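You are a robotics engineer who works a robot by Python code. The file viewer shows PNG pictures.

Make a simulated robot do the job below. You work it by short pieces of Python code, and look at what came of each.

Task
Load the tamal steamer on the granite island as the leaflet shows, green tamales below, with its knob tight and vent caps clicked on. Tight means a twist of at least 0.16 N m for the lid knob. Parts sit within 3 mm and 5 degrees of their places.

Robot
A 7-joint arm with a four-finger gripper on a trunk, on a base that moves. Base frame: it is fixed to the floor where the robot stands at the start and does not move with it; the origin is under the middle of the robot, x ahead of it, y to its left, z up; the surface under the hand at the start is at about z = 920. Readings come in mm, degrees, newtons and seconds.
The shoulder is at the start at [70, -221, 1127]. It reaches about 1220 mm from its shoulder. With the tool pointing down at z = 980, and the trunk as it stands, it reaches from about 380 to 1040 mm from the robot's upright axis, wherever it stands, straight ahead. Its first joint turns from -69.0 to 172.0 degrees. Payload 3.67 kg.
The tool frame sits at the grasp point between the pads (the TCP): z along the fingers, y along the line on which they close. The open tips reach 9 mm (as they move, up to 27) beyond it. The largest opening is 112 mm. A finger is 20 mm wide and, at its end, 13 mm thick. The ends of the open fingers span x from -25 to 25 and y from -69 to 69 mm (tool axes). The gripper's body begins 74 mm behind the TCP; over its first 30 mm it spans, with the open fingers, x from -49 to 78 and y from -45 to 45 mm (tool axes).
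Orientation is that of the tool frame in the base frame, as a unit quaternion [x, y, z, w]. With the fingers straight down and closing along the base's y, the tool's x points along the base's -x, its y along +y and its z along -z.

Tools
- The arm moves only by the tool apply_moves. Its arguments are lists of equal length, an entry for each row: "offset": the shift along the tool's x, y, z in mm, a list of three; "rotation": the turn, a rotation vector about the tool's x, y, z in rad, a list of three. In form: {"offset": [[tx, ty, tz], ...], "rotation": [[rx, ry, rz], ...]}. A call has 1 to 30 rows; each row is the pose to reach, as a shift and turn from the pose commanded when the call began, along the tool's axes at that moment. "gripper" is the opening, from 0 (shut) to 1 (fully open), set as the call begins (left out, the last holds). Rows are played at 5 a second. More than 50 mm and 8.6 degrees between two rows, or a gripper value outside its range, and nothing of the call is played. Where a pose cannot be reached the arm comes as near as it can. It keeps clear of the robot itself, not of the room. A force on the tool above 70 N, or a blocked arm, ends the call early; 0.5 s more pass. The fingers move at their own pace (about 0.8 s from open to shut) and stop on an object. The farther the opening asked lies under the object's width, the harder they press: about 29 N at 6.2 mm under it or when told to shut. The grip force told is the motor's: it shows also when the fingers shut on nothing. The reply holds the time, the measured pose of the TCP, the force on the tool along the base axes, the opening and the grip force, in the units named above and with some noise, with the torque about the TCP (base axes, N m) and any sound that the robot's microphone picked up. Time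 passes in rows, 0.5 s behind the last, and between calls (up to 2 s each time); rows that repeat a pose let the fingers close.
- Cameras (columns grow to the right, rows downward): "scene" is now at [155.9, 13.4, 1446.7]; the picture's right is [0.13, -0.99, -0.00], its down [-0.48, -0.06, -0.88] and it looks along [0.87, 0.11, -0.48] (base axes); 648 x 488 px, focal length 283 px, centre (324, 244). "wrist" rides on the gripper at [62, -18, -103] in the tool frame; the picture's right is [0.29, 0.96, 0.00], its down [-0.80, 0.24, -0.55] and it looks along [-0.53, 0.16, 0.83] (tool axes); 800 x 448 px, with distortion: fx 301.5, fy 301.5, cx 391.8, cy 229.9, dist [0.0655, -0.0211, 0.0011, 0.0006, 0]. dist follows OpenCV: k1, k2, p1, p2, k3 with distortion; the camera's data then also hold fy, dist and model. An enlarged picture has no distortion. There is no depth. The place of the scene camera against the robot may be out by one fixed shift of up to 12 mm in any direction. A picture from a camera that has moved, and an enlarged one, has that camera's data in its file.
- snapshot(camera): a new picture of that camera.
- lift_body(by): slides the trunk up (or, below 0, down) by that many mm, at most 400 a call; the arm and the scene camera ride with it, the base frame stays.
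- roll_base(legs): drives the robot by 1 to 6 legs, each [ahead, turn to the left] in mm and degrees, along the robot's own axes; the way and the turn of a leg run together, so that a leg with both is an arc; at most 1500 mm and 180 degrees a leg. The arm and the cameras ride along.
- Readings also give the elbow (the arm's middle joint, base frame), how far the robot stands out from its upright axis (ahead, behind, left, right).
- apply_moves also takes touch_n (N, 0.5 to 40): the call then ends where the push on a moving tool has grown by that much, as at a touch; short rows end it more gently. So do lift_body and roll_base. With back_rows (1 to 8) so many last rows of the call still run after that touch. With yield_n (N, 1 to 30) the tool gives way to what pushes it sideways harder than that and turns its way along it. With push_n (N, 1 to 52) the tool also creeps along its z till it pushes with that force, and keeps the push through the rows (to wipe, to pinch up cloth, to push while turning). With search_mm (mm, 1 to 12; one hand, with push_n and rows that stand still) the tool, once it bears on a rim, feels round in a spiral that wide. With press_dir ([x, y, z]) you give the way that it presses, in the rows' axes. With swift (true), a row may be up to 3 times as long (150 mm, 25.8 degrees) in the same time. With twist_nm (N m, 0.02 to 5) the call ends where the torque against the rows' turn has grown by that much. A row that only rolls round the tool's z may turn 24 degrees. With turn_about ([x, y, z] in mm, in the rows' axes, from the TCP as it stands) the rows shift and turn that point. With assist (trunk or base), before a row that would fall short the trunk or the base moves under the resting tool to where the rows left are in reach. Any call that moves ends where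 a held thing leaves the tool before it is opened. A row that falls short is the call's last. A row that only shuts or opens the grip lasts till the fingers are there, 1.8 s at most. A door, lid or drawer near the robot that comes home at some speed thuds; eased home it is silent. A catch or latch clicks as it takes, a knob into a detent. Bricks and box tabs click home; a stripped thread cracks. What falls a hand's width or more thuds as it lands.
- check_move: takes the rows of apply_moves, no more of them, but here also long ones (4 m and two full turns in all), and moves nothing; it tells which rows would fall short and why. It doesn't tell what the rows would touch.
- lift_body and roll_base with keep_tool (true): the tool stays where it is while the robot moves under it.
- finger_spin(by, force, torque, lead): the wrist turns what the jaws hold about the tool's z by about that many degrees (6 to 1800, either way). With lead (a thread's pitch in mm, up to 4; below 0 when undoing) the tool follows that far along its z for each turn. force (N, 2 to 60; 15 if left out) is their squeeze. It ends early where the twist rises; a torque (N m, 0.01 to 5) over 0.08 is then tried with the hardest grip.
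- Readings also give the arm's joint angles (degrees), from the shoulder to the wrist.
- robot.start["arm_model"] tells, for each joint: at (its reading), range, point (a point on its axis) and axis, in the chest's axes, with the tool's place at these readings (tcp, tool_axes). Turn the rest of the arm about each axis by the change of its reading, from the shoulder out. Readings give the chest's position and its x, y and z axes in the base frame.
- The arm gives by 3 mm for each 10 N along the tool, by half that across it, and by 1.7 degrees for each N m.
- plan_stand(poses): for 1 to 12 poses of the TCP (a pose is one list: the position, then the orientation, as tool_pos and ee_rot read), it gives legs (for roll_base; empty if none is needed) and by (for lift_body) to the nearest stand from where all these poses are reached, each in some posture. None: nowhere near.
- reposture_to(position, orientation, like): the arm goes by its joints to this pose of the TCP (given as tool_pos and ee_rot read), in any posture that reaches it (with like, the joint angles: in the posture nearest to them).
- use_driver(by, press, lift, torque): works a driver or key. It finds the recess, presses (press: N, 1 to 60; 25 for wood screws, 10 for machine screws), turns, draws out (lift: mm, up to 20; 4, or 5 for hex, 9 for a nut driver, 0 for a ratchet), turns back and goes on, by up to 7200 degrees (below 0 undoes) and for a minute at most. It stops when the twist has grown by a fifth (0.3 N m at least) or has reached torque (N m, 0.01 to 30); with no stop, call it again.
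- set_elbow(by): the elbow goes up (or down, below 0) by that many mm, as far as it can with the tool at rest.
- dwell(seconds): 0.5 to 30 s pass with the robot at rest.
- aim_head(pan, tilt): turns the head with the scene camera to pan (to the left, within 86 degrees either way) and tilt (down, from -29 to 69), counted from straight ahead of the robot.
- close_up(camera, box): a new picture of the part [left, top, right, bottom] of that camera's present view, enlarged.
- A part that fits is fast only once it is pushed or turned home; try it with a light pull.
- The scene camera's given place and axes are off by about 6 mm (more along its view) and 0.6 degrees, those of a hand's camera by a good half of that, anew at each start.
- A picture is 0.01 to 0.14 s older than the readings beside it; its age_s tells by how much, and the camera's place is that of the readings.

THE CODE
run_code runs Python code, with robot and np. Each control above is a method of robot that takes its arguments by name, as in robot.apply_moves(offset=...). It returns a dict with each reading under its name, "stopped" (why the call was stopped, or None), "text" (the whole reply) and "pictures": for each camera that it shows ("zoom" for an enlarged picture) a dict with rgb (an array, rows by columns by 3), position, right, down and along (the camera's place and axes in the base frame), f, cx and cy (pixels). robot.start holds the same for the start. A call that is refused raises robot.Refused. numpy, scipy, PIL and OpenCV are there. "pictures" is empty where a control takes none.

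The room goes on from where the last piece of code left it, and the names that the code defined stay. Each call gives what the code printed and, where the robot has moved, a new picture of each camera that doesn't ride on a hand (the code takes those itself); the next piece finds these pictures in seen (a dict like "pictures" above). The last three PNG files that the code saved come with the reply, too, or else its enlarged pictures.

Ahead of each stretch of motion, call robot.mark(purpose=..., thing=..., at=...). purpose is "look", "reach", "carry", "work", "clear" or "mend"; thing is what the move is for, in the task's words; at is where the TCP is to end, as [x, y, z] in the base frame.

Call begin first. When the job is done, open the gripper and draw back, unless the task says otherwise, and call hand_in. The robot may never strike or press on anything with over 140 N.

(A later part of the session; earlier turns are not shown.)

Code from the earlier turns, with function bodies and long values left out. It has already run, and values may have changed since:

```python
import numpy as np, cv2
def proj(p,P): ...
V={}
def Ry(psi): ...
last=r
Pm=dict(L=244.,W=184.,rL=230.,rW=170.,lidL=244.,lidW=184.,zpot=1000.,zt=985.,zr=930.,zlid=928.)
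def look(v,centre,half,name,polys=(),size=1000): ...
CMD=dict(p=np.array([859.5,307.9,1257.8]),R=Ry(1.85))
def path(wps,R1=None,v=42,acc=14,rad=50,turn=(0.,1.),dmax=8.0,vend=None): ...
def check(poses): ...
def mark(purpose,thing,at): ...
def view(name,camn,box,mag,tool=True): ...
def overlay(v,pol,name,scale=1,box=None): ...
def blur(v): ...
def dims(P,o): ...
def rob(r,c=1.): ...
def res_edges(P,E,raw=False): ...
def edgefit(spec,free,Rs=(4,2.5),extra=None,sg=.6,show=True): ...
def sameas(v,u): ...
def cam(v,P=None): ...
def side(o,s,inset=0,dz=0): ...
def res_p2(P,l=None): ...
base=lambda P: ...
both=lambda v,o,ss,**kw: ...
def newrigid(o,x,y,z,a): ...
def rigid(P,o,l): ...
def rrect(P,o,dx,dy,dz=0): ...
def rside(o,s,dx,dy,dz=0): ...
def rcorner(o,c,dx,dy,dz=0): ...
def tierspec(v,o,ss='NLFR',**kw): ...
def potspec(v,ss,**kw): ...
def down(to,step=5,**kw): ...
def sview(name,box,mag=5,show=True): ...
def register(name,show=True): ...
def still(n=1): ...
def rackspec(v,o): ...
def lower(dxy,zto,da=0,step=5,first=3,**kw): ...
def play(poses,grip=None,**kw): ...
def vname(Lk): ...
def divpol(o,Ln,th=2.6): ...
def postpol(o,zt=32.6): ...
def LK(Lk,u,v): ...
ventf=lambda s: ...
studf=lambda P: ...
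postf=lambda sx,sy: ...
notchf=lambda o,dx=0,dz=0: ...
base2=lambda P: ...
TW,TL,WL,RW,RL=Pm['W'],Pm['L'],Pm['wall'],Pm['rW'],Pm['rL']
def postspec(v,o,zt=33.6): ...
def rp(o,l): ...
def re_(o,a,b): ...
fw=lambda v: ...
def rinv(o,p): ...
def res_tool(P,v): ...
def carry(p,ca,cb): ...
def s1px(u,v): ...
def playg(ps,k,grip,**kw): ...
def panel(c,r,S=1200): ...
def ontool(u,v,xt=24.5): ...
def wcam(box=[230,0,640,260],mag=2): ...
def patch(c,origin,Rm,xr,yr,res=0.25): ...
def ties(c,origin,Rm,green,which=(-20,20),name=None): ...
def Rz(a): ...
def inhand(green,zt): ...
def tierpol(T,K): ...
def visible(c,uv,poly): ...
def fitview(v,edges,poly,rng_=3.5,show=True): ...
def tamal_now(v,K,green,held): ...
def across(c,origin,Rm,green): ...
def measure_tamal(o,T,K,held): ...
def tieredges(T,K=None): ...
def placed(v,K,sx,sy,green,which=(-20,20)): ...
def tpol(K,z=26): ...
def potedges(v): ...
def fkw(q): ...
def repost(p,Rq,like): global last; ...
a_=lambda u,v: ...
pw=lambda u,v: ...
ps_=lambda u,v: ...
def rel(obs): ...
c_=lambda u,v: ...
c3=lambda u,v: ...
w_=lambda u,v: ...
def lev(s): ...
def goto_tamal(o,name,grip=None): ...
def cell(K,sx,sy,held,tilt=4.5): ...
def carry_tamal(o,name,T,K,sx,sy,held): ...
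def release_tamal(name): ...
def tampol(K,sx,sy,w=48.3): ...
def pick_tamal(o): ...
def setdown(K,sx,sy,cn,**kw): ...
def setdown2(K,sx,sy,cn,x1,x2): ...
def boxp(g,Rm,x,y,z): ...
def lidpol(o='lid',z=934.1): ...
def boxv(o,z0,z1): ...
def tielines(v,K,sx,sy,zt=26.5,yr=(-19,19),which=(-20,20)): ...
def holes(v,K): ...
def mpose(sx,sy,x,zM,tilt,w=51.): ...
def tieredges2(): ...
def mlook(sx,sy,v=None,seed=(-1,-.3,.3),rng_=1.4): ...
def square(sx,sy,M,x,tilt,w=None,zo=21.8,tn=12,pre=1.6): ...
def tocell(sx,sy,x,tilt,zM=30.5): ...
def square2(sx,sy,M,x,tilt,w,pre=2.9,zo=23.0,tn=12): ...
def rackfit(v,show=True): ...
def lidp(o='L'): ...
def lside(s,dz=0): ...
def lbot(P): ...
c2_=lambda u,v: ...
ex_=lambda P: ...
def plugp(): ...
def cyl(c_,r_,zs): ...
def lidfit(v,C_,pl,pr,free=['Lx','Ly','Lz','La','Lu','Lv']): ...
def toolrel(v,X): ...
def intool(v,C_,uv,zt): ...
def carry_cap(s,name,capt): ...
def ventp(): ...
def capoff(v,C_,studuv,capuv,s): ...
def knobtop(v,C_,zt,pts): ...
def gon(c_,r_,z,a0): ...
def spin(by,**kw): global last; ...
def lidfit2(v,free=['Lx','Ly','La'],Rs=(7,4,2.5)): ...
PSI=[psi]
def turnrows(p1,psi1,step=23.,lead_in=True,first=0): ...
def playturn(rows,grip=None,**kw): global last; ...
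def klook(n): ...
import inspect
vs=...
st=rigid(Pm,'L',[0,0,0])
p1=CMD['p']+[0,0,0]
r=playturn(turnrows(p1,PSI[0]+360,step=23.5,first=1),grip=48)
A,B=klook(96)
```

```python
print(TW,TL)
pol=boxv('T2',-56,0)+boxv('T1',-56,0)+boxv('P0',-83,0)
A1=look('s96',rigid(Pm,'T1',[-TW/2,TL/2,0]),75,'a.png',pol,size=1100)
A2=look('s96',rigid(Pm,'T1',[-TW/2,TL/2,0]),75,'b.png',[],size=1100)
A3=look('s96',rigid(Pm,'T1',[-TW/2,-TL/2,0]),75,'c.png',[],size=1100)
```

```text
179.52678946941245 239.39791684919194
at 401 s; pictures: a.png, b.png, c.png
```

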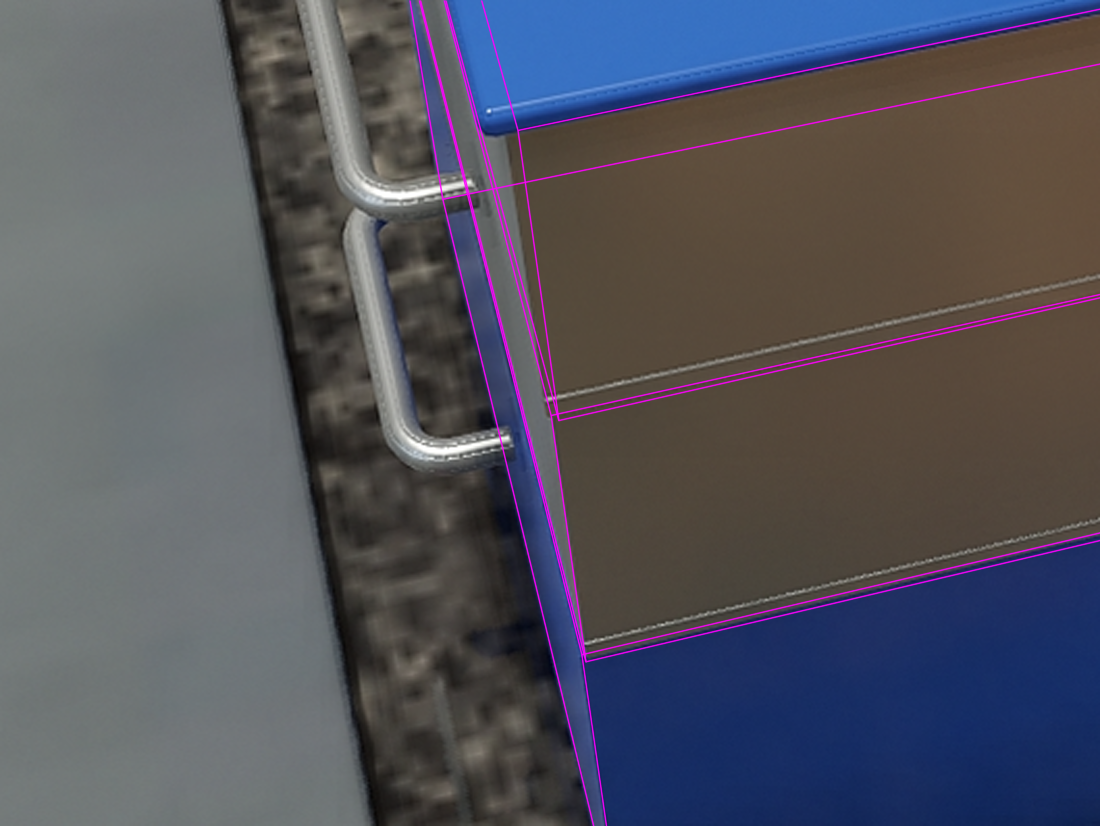

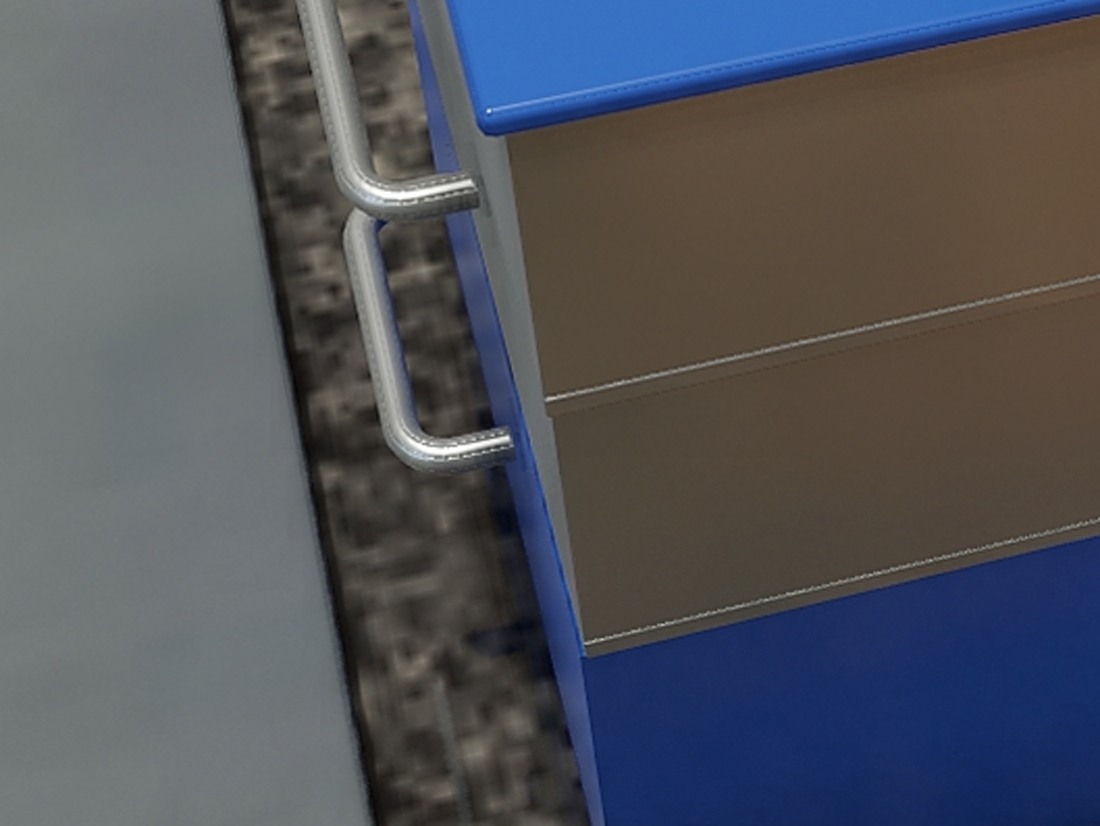

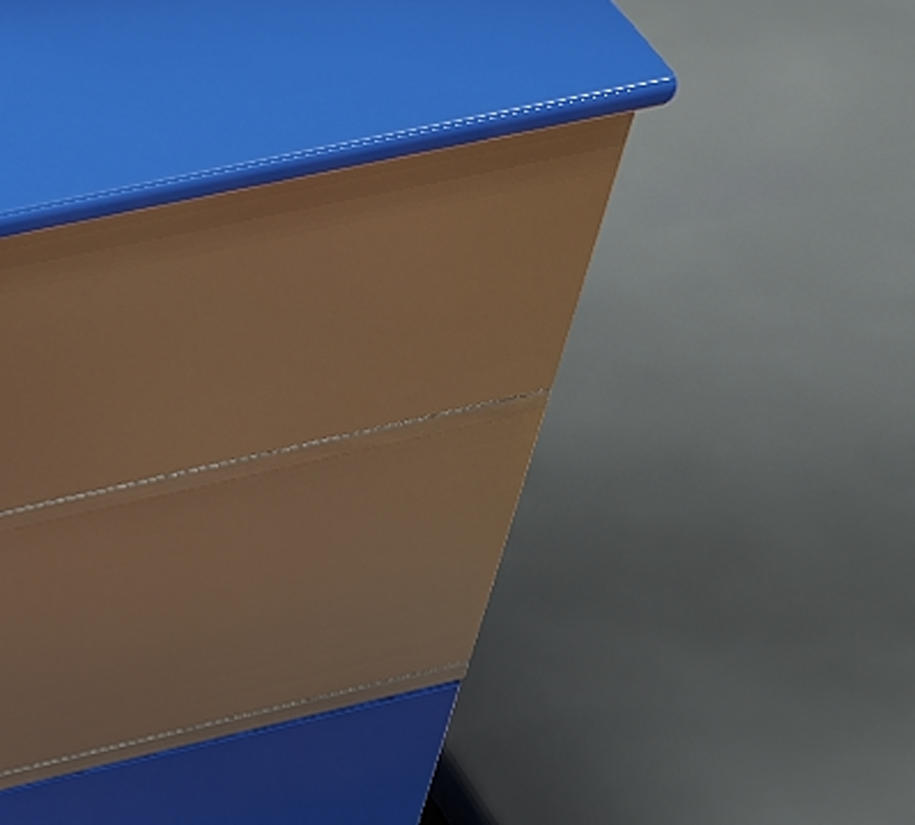

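```python
p1=CMD['p']+[0.6,0,-0.9]
r=playturn(turnrows(p1,PSI[0]-360,step=22,first=1),grip=33.9,twist_nm=0.2)
print(r['stopped'])
sview('s97',[240,140,440,335],5.9);lidfit2('s97',Rs=(5,3,2.5));st=rigid(Pm,'L',[0,0,0])
A=look('s97',st+[0,0,20],36,'b.png',cyl(st,11,(0,))+[gon(st,19,30.7+3,PSI[0])],size=1000)
view('w97','wrist',[270,40,550,240],4);B=overlay('w97',[],'a.png')
```

```text
t=406.0 n=20 [746.4, 149.8, 1162.6] psi -122.6 meas -122.8 tilt [-0.07, 0.61] F [-0.8, -0.2, -0.2] T [-0.02, 0.09, 0.04] w 36.4 g 8.2 q [167.5, 25.8, 26.1, 122.6, -32.4, -61.0, 164.7] ['elbow: [410.5, -133.1, 1587.5]', "joints allow a turn about the tool's z of: [10.0, -360.0]"]
None
s97 n 124 reported [-0.1  0.2  4.1] moved [-0.1, -0.09, 4.12] med res 0.10
Lx=747.47(0.12)  Ly=149.74(0.11)  La=4.01(0.08)
edges n/med/sd: 24/0.1/0.3 24/0.4/0.5 23/0.2/0.3 24/0.1/0.2
lid in pot [-1.27, 0.13, 116.78] turn 0.07
at 406 s; pictures: scene, b.png, a.png
```

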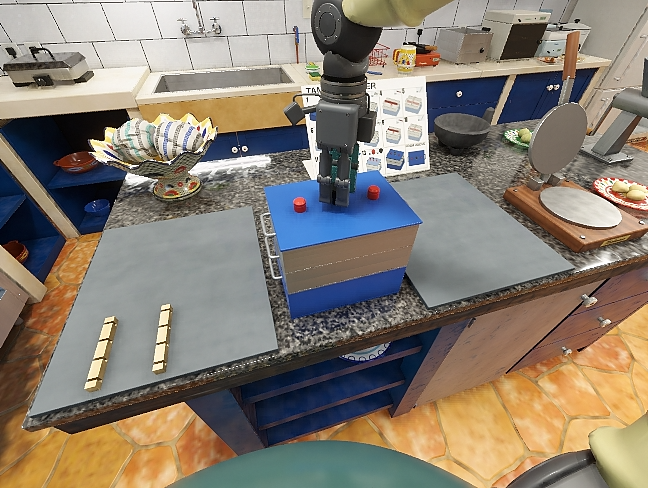

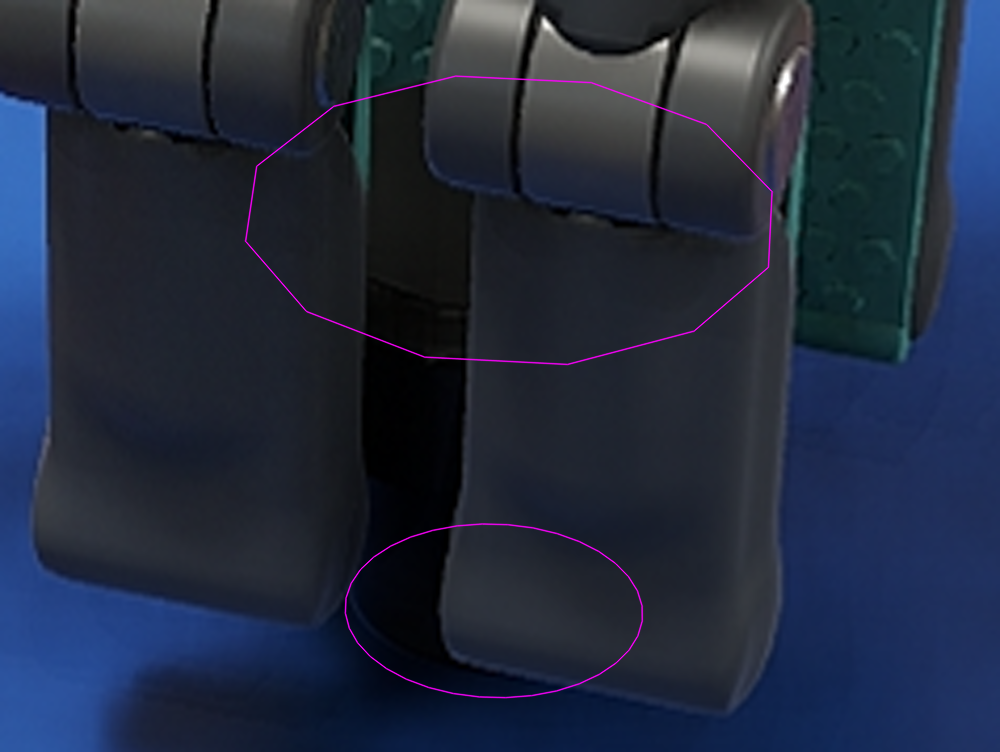

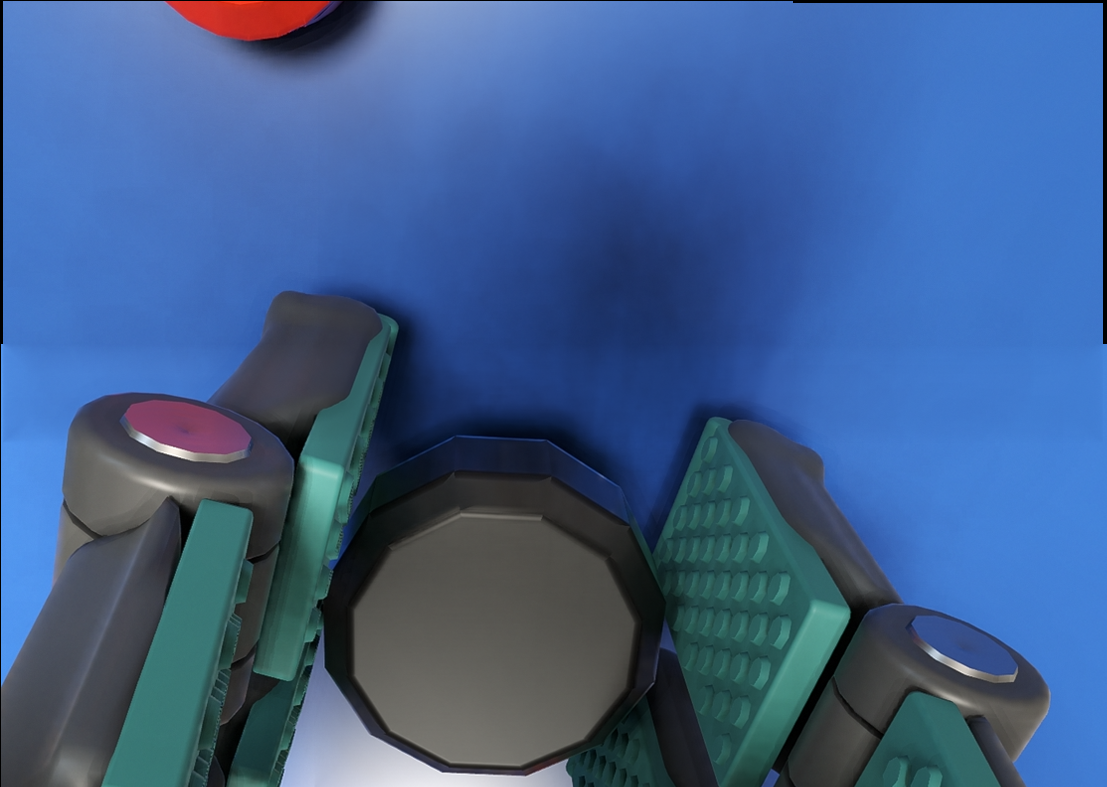

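```python
from PIL import Image, ImageDraw
def kcrop(v,L,gap):
    old={k:Pm[k] for k in('Lx','Ly')};Pm['Lx'],Pm['Ly']=L;st=rigid(Pm,'L',[0,0,0]);Pm.update(old)
    c=cam(v);uv=proj(c,st+[0,0,17])[0];h=75
    im=c['rgb'] if 'rgb' in c else V[v]['rgb']
    box=[int(uv[0]-h),int(uv[1]-h*1.1),int(uv[0]+h*.2),int(uv[1]+h*1.1)]
    a=np.array(Image.fromarray(im).crop(box).resize(((box[2]-box[0])*5,(box[3]-box[1])*5),Image.BICUBIC)).astype(float)
    a=255*np.clip(a/90,0,1)**.6;I=Image.fromarray(a.astype(np.uint8));d=ImageDraw.Draw(I)
    for p in cyl(st,11,(0,))+[gon(st,19,30.7+gap,27.4)]:
        q=(proj(c,p)-box[:2]+.5)*5;d.line([tuple(x) for x in q],fill=(255,0,255),width=1)
    print(v,'px per mm z',np.round((proj(c,st+[-19,0,30])-proj(c,st+[-19,0,31]))*5,1))
    return I
ims=[kcrop('s94',(747.70,151.17),0),kcrop('s95',(747.28,150.83),0),kcrop('s97',(747.47,149.74),0)]
W_=sum(i.width for i in ims);O=Image.new('RGB',(W_,ims[0].height));x=0
for i in ims: O.paste(i,(x,0));x+=i.width
O.save('a.png')
```

```text
s94 px per mm z [[-0.7 14.6]]
s95 px per mm z [[-0.7 14.6]]
s97 px per mm z [[-0.7 14.6]]
at 406 s; pictures: a.png
```

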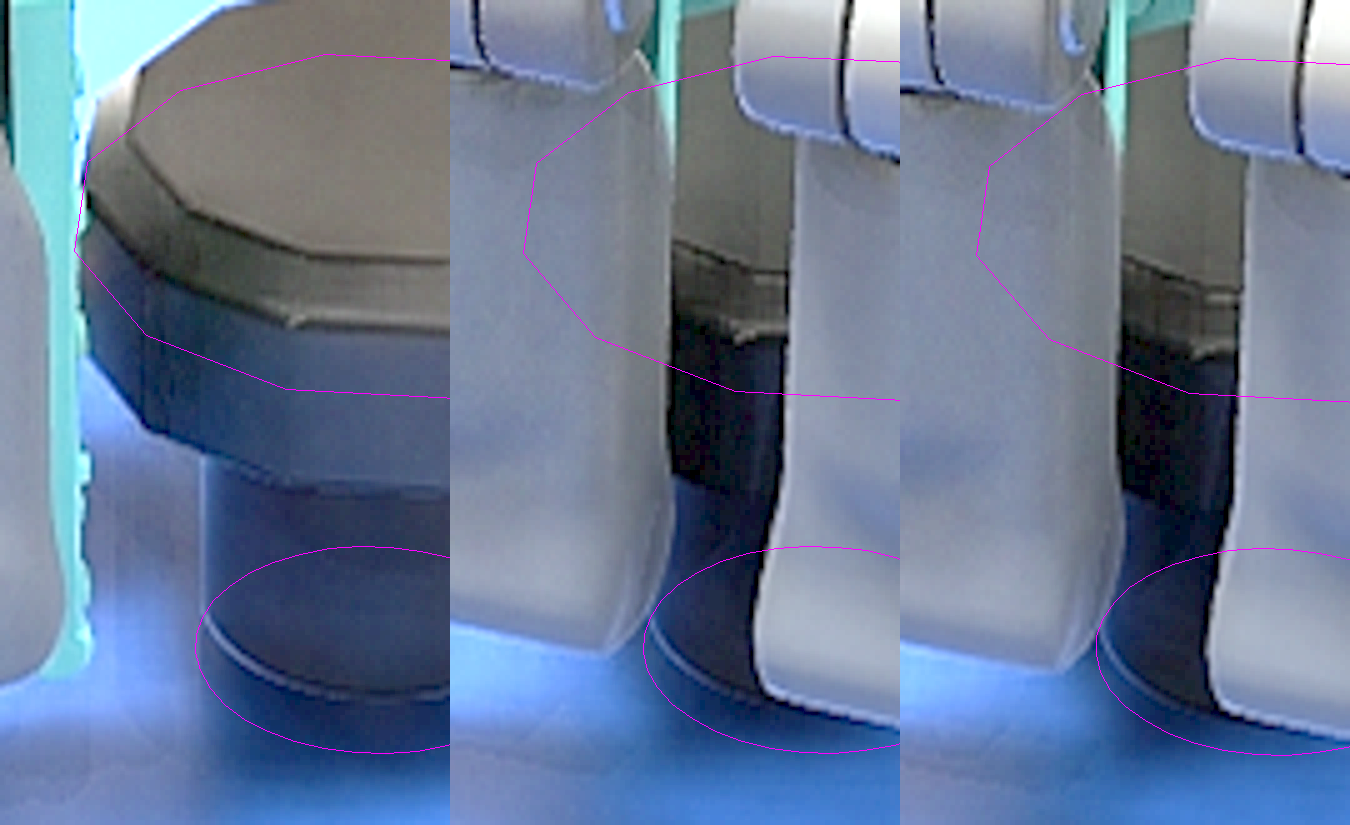

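```python
def stroke(by=360,step=22,tw=0.2,back=360,dxy=(0,0),g=33.9):
    if back:
        r=playturn(turnrows(CMD['p'],PSI[0]+back,step=23.5,first=1),grip=48)
        assert not r['stopped'],r['stopped']
    p1=CMD['p']+[dxy[0],dxy[1],-by/360.]
    r=playturn(turnrows(p1,PSI[0]-by,step=step,first=1),grip=g,twist_nm=tw);print(r['stopped']);return r
def gaplook(n):
    v='s%d'%n;sview(v,[240,140,440,335],5.9);lidfit2(v,Rs=(5,3,2.5));kcrop(v,(Pm['Lx'],Pm['Ly']),0).save('b.png')
    view('w%d'%n,'wrist',[270,40,550,240],4);return overlay('w%d'%n,[],'a.png')
mark('work','lid knob',CMD['p']+[0.4,0,-1])
r=stroke(dxy=(0.4,0))
B=gaplook(98)
```

```text
t=410.4 n=19 [747.7, 150.3, 1164.3] psi 237.4 meas -122.4 tilt [-0.02, 0.51] F [0.0, 0.3, 0.3] T [-0.03, -0.03, 0.01] w 48.4 g 0.1 q [120.6, 51.6, 86.8, 122.6, -62.5, -96.7, -163.6] ['elbow: [584.1, -298.5, 1310.5]', "joints allow a turn about the tool's z of: [360.0, -10.0]"]
t=415.0 n=20 [746.5, 150.7, 1162.8] psi -122.6 meas -122.8 tilt [-0.07, 0.61] F [-2.0, 0.4, 0.2] T [-0.03, 0.04, 0.02] w 36.5 g 5.8 q [166.9, 26.8, 27.0, 122.6, -33.4, -61.5, 165.7] ['elbow: [413.8, -137.2, 1580.0]', "joints allow a turn about the tool's z of: [10.0, -360.0]"]
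None
s98 n 124 reported [-0.3  0.6  3.7] moved [-0.25, 0.28, 3.86] med res 0.08
Lx=747.44(0.12)  Ly=150.29(0.11)  La=3.86(0.08)
edges n/med/sd: 24/0.0/0.3 24/0.3/0.5 24/0.0/0.7 24/0.1/0.2
lid in pot [-1.27, 0.68, 116.78] turn -0.08
s98 px per mm z [[-0.7 14.6]]
at 415 s; pictures: scene, b.png, a.png
```

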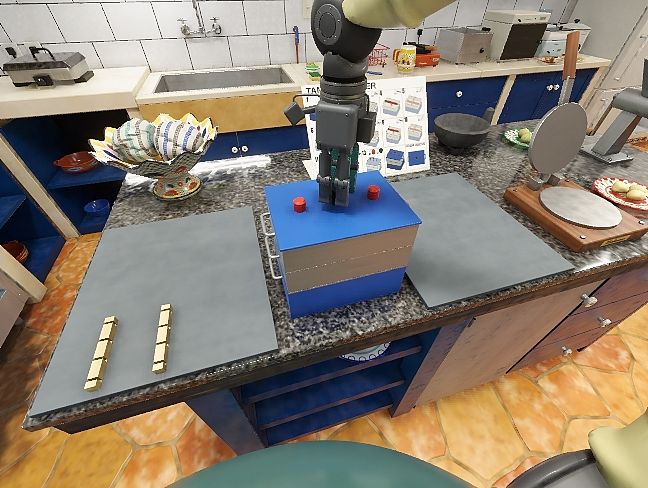

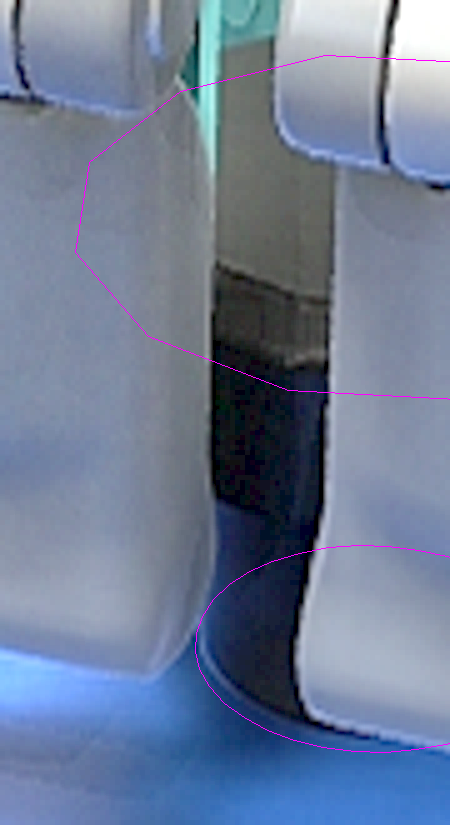

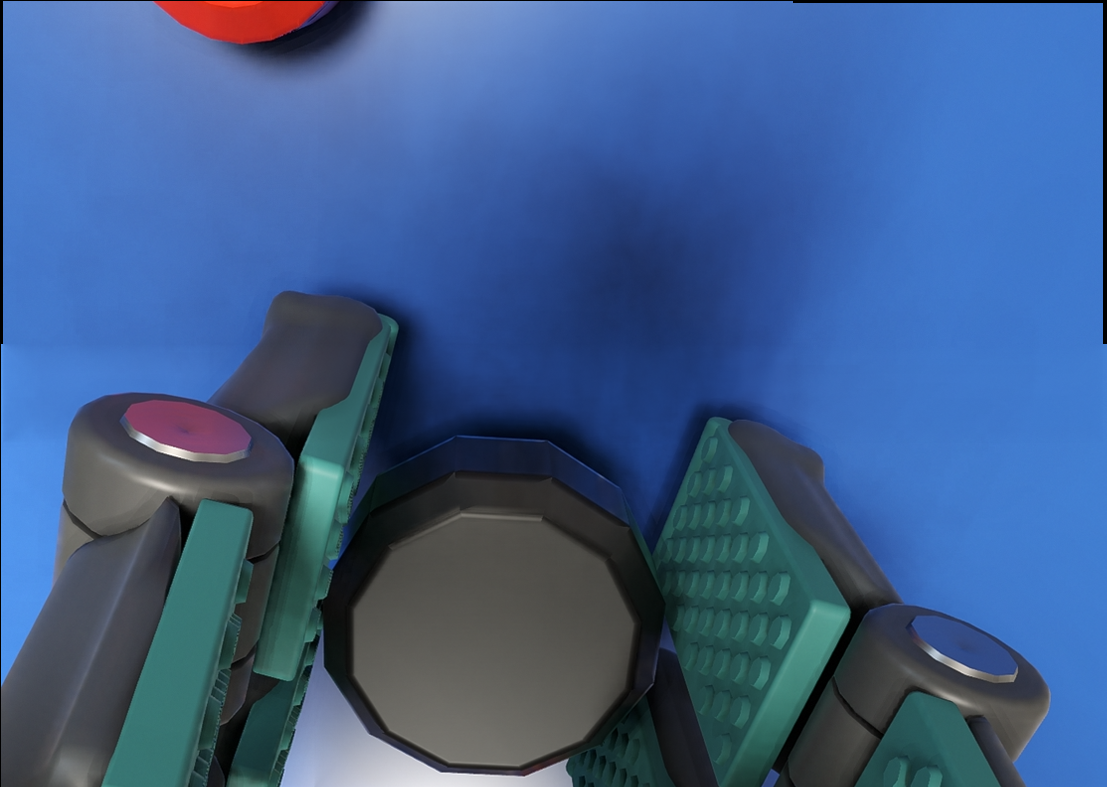

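```python
def rowsby(steps,first=1,dxy=(0,0)):
    p0=CMD['p'].copy();a0=PSI[0];s=np.cumsum(steps)
    return [(p0,CMD['R'])]*first+[(p0+np.array([dxy[0]*x/s[-1],dxy[1]*x/s[-1],-x/360.]),Ry(a0-x),-x) for x in s]
mark('work','lid knob',CMD['p']+[0,0,-1])
r=playturn(turnrows(CMD['p'],PSI[0]+360,step=23.5,first=1),grip=48);assert not r['stopped']
steps=np.array([8,16]+[22]*6+[18,14,12]+[9]*17+[7.]);steps*=360/steps.sum();print(len(steps),steps.round(1))
r=playturn(rowsby(steps),grip=33.9,twist_nm=0.13);print(r['stopped'])
B=gaplook(99)
```

```text
t=419.5 n=19 [748.5, 148.9, 1163.0] psi 237.4 meas -122.6 tilt [-0.38, 0.45] F [0.1, -0.6, -0.1] T [0.05, 0.04, 0.01] w 48.5 g 0.0 q [120.0, 51.6, 87.4, 122.4, -62.5, -97.2, -163.2] ['elbow: [587.2, -298.9, 1302.2]', "joints allow a turn about the tool's z of: [360.0, -10.0]"]
29 [ 8. 16. 22. 22. 22. 22. 22. 22. 18. 14. 12.  9.  9.  9.  9.  9.  9.  9.  9.  9.  9.  9.  9.  9.  9.  9.  9.  9.  7.]
t=421.5 n=30 [748.6, 148.7, 1162.6] psi 164.0 meas 164.0 tilt [-0.23, 0.84] F [1.3, -0.5, 1.8] T [-0.03, 0.03, -0.08] w 35.9 g 7.4 q [128.1, 51.1, 77.8, 122.5, -60.2, -92.1, -92.8] ['elbow: [564.2, -298.2, 1343.1]', "joints allow a turn about the tool's z of: [300.0, -80.0]", 'stopped in row 7: the torque grew by the amount asked; the commanded pose is now the measured one']
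stopped in row 7: the torque grew by the amount asked; the commanded pose is now the measured one
s99 n 126 reported [-0.1 -0.5  3.5] moved [0.19, -0.68, 3.64] med res 0.10
Lx=747.43(0.12)  Ly=149.94(0.11)  La=4.88(0.07)
edges n/med/sd: 24/0.0/0.3 24/0.2/0.4 23/0.0/0.4 24/0.1/0.1
lid in pot [-1.3, 0.33, 116.78] turn 0.95
s99 px per mm z [[-0.7 14.6]]
at 421 s; pictures: scene, b.png, a.png
```

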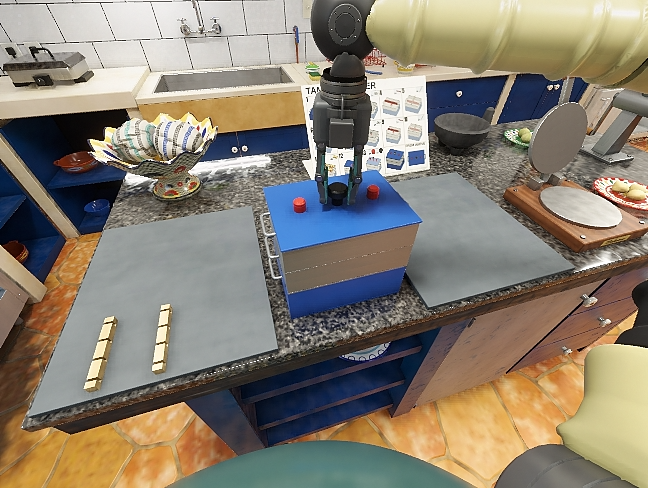

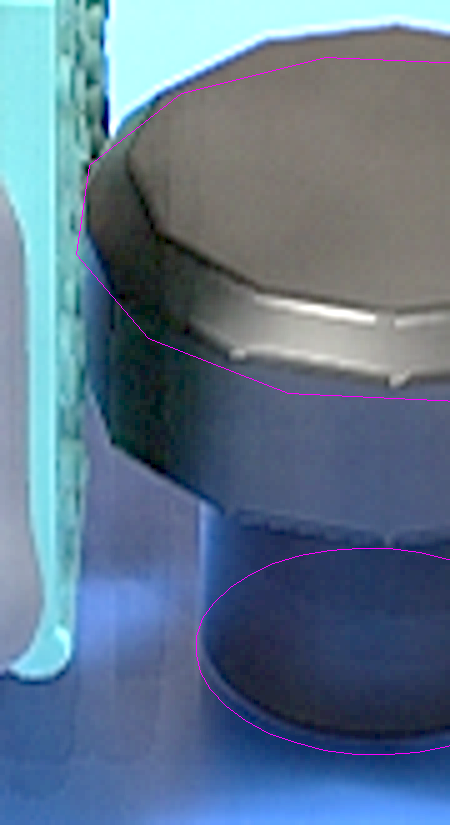

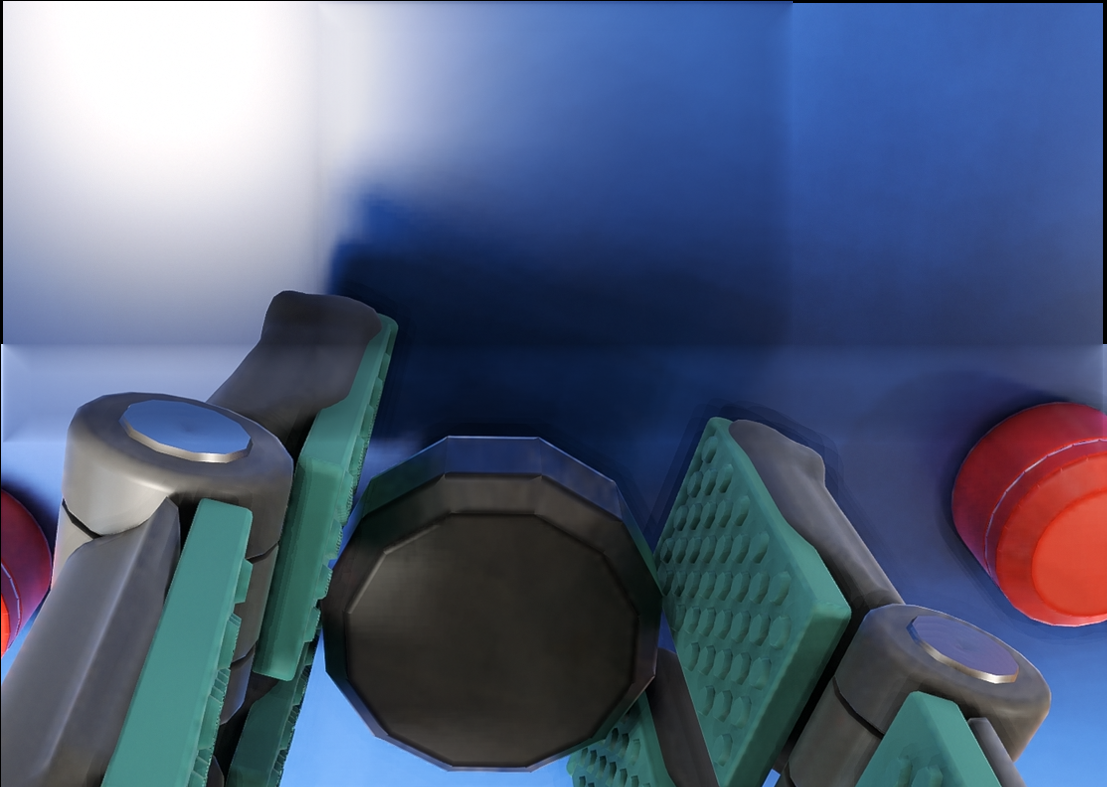

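```python
mark('work','lid knob',CMD['p'])
rows=[(CMD['p'].copy(),CMD['R'])]+[(CMD['p'].copy(),Ry(PSI[0]-x),-x) for x in np.cumsum([1.2]*28)]
r=playturn(rows,grip=31.5,twist_nm=0.32);print(r['text'])
B=gaplook(100)
```

```text
t=426.0 n=29 [747.0, 148.8, 1163.1] psi 150.7 meas 150.7 tilt [0.09, 0.81] F [-1.2, 0.4, 0.7] T [0.0, -0.01, -0.09] w 35.9 g 16.0 q [129.4, 51.1, 76.2, 122.8, -60.2, -91.1, -79.6] ['elbow: [561.1, -297.3, 1350.8]', "joints allow a turn about the tool's z of: [280.0, -100.0]", 'stopped in row 15: the torque grew by the amount asked; the commanded pose is now the measured one']
time_s: 426.0
tool_pos: [747.0, 148.8, 1163.1]
ee_rot: [0.967, -0.253, -0.001, -0.007]
force: [-1.2, 0.4, 0.7]
torque: [0.0, -0.01, -0.09]
width: 35.9
grasp_force: 16.0
joint angles: [129.4, 51.1, 76.2, 122.8, -60.2, -91.1, -79.6]
elbow: [561.1, -297.3, 1350.8]
joints allow a turn about the tool's z of: [280.0, -100.0]
trunk travel left (down, up): [-580.0, 260.0]
robot x, y, heading: [192.3, 295.1, 2.2]
stands out: [634.0, 280.0, 300.0, 689.0]
chest position: [192.1, 294.7, 1132.5]
chest axes: [[0.9995, 0.0312, -0.0001], [-0.0312, 0.9995, 0.0004], [0.0001, -0.0004, 1.0]]
head pan, tilt: [-14.1, 43.9]
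stopped in row 15: the torque grew by the amount asked; the commanded pose is now the measured one
s100 n 124 reported [ 0.  -0.3  5.4] moved [-0.12, -0.24, 5.4] med res 0.11
Lx=747.32(0.12)  Ly=149.29(0.11)  La=4.20(0.08)
edges n/med/sd: 24/0.1/0.3 24/0.4/0.5 23/0.3/0.3 24/0.1/0.2
lid in pot [-1.46, -0.31, 116.78] turn 0.26
s100 px per mm z [[-0.7 14.5]]
at 426 s; pictures: scene, b.png, a.png
```

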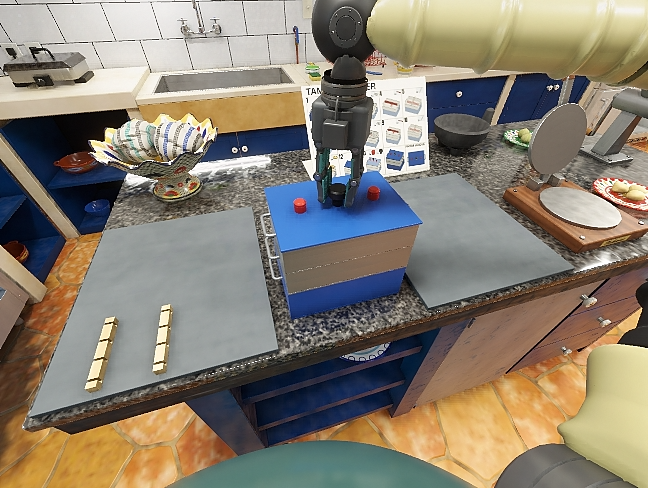

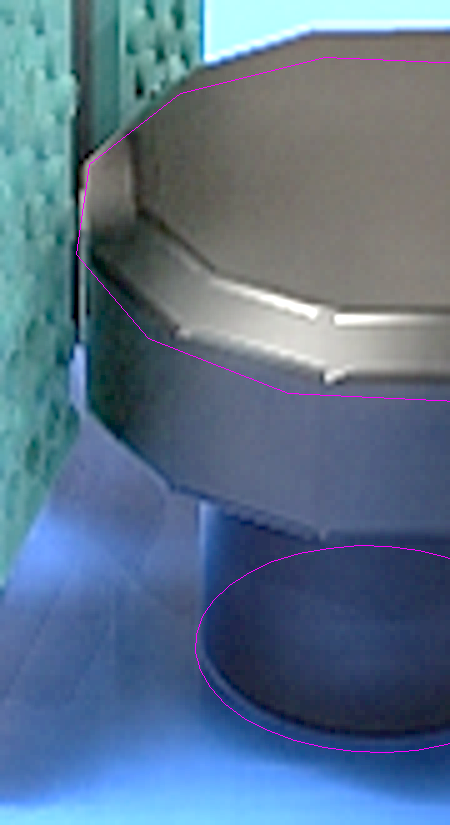

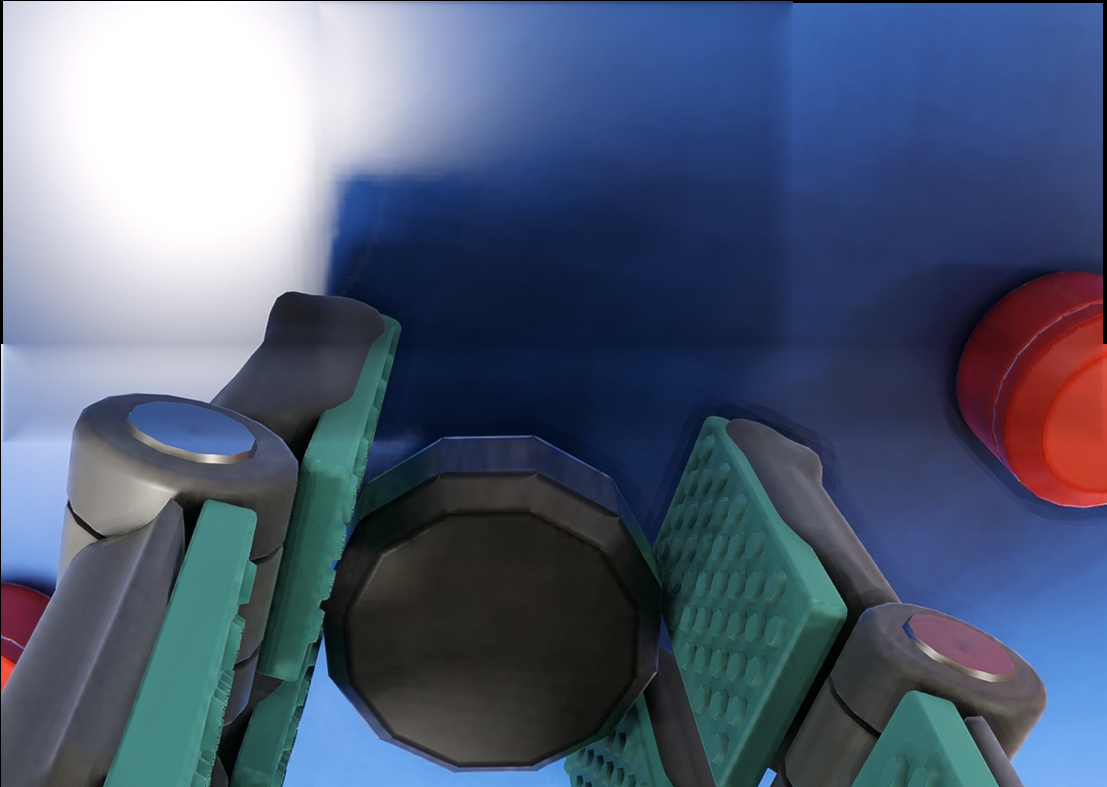

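```python
rows=[(CMD['p'].copy(),Ry(PSI[0]-x),-x) for x in (0.8,1.6,2.2,2.2,2.2)]
r=playturn(rows);print(r['text'])
B=gaplook(101)
s=robot.snapshot(camera='wrist');print(s['text'])
```

```text
t=427.1 n=5 [746.9, 149.2, 1163.1] psi 148.5 meas 149.1 tilt [0.32, 0.74] F [2.9, 1.6, 0.3] T [0.01, -0.03, 0.34] w 35.9 g 15.7 q [129.7, 51.0, 75.9, 122.9, -60.1, -90.9, -78.0] ['mean force: [2.51, 1.4, 0.86]', 'elbow: [559.1, -295.1, 1352.3]', "joints allow a turn about the tool's z of: [280.0, -100.0]"]
time_s: 427.1
tool_pos: [746.9, 149.2, 1163.1]
ee_rot: [0.964, -0.266, 0.001, -0.007]
force: [2.9, 1.6, 0.3]
mean force: [2.51, 1.4, 0.86]
torque: [0.01, -0.03, 0.34]
width: 35.9
grasp_force: 15.7
joint angles: [129.7, 51.0, 75.9, 122.9, -60.1, -90.9, -78.0]
elbow: [559.1, -295.1, 1352.3]
joints allow a turn about the tool's z of: [280.0, -100.0]
trunk travel left (down, up): [-580.0, 260.0]
robot x, y, heading: [192.3, 295.1, 2.2]
stands out: [633.0, 280.0, 300.0, 689.0]
chest position: [192.4, 294.7, 1132.5]
chest axes: [[0.9995, 0.0314, -0.0003], [-0.0314, 0.9995, 0.0003], [0.0004, -0.0003, 1.0]]
head pan, tilt: [-14.1, 43.9]
s101 n 124 reported [ 0.3 -0.3  5.4] moved [0.28, -0.12, 5.42] med res 0.09
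Lx=747.37(0.13)  Ly=149.63(0.11)  La=3.75(0.08)
edges n/med/sd: 24/0.1/0.3 24/0.4/0.6 22/0.2/0.4 24/0.1/0.2
lid in pot [-1.38, 0.02, 116.78] turn -0.18
s101 px per mm z [[-0.7 14.5]]
taken
at 427 s; pictures: scene, b.png, a.png
```

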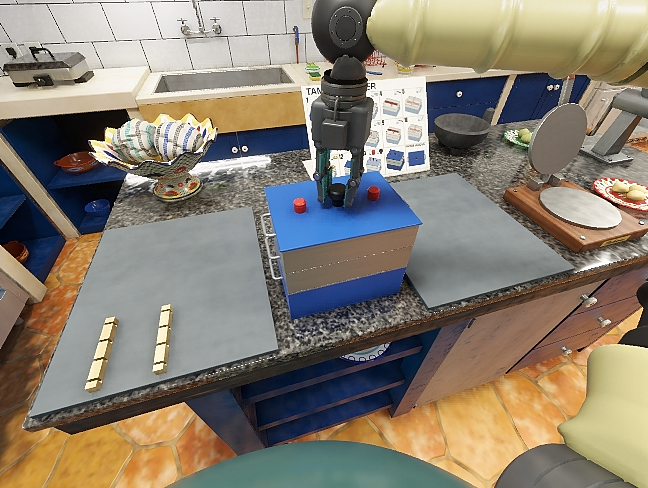

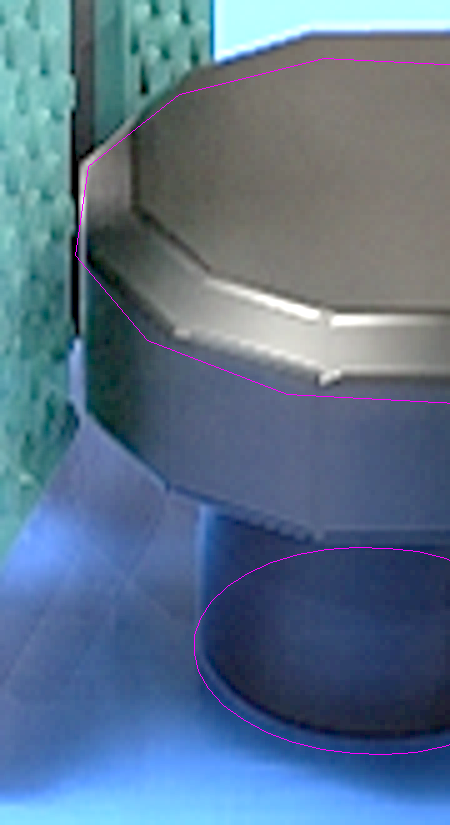

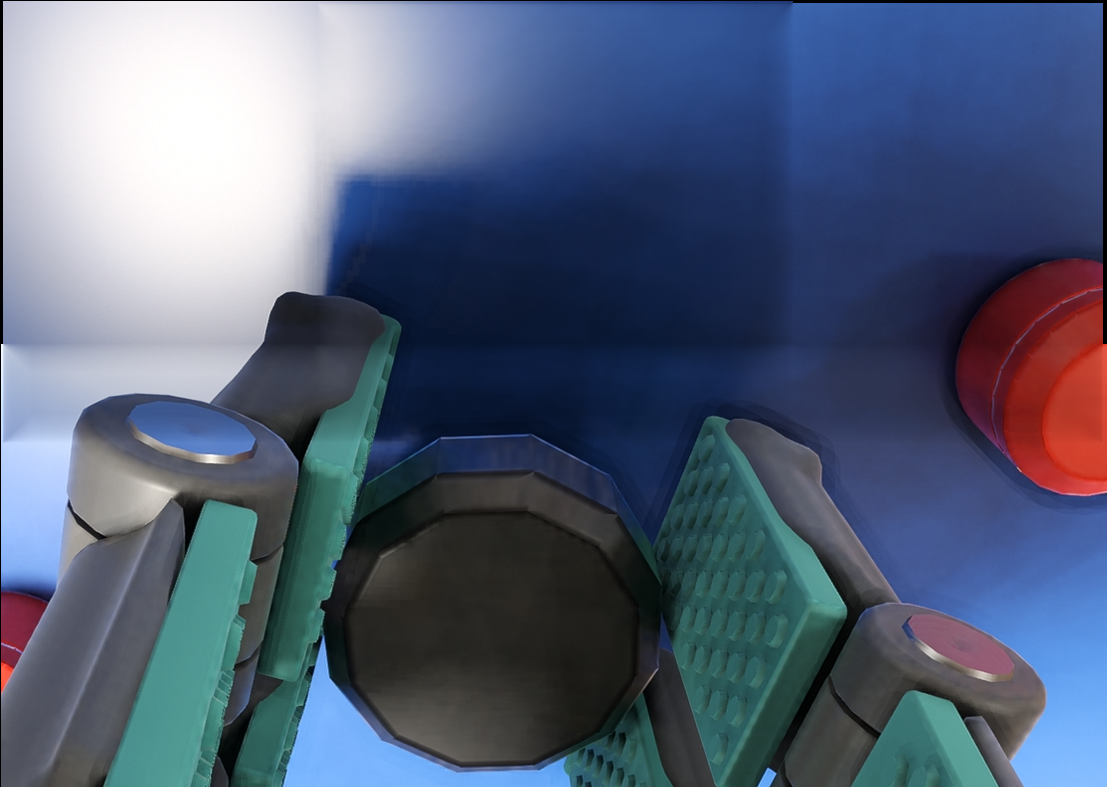

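```python
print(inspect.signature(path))
p0=CMD['p'].copy();p1=np.array([670.,70.,1275.])
ps=[(p0,CMD['R'])]+path([p0+[0,0,70],p1],CMD['R'])
print(len(ps),[np.round(p).tolist() for p,_ in ps]);print(check(ps))
```

```text
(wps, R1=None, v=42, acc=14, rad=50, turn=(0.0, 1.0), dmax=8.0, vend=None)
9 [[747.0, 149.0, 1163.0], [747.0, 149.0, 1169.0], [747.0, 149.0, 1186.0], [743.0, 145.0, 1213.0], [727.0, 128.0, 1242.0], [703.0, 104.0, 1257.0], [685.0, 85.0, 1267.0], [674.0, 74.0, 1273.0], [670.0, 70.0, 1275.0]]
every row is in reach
at 427 s; pictures: scene
```

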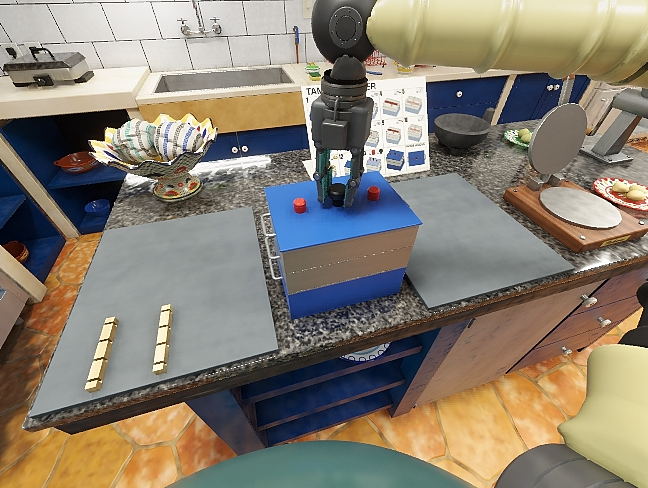

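```python
mark('clear','lid knob',p1)
r=play(ps,grip=112)
sview('s102',[240,140,440,335],5.9);lidfit2('s102',Rs=(5,3,2.5))
A=look('s102',rigid(Pm,'T1',[0,0,0]),210,'a.png',[],size=1200)
st=rigid(Pm,'L',[0,0,0]);A2=look('s102',st+[0,0,15],100,'b.png',[],size=1200)
z=robot.close_up(camera='scene',box=[295,70,440,190]);Image.fromarray(z['pictures']['zoom']['rgb']).resize((1160,960),Image.BICUBIC).save('c.png')
```

```text
t=430.0 n=9 pos [ 669.8   68.5 1272.8] err [-0.2 -1.5 -2.2] yaw 148.68 tilt [0.36, 0.85] F [0.1, -1.1, 0.6] T [0.02, 0.0, 0.01] w 112.0 g 0.0 q [139.9, 60.2, 81.0, 123.5, -49.9, -103.8, -80.3] stopped None ["joints allow a turn about the tool's z of: [260.0, -100.0]"]
s102 n 126 reported [ 0.  -0.8  6.4] moved [-0.08, -0.51, 6.4] med res 0.11
Lx=747.36(0.12)  Ly=149.61(0.11)  La=3.76(0.08)
edges n/med/sd: 24/0.1/0.3 24/0.3/0.5 22/0.2/0.3 24/0.1/0.2
lid in pot [-1.39, 0.01, 116.78] turn -0.17
at 430 s; pictures: scene, a.png, b.png, c.png
```

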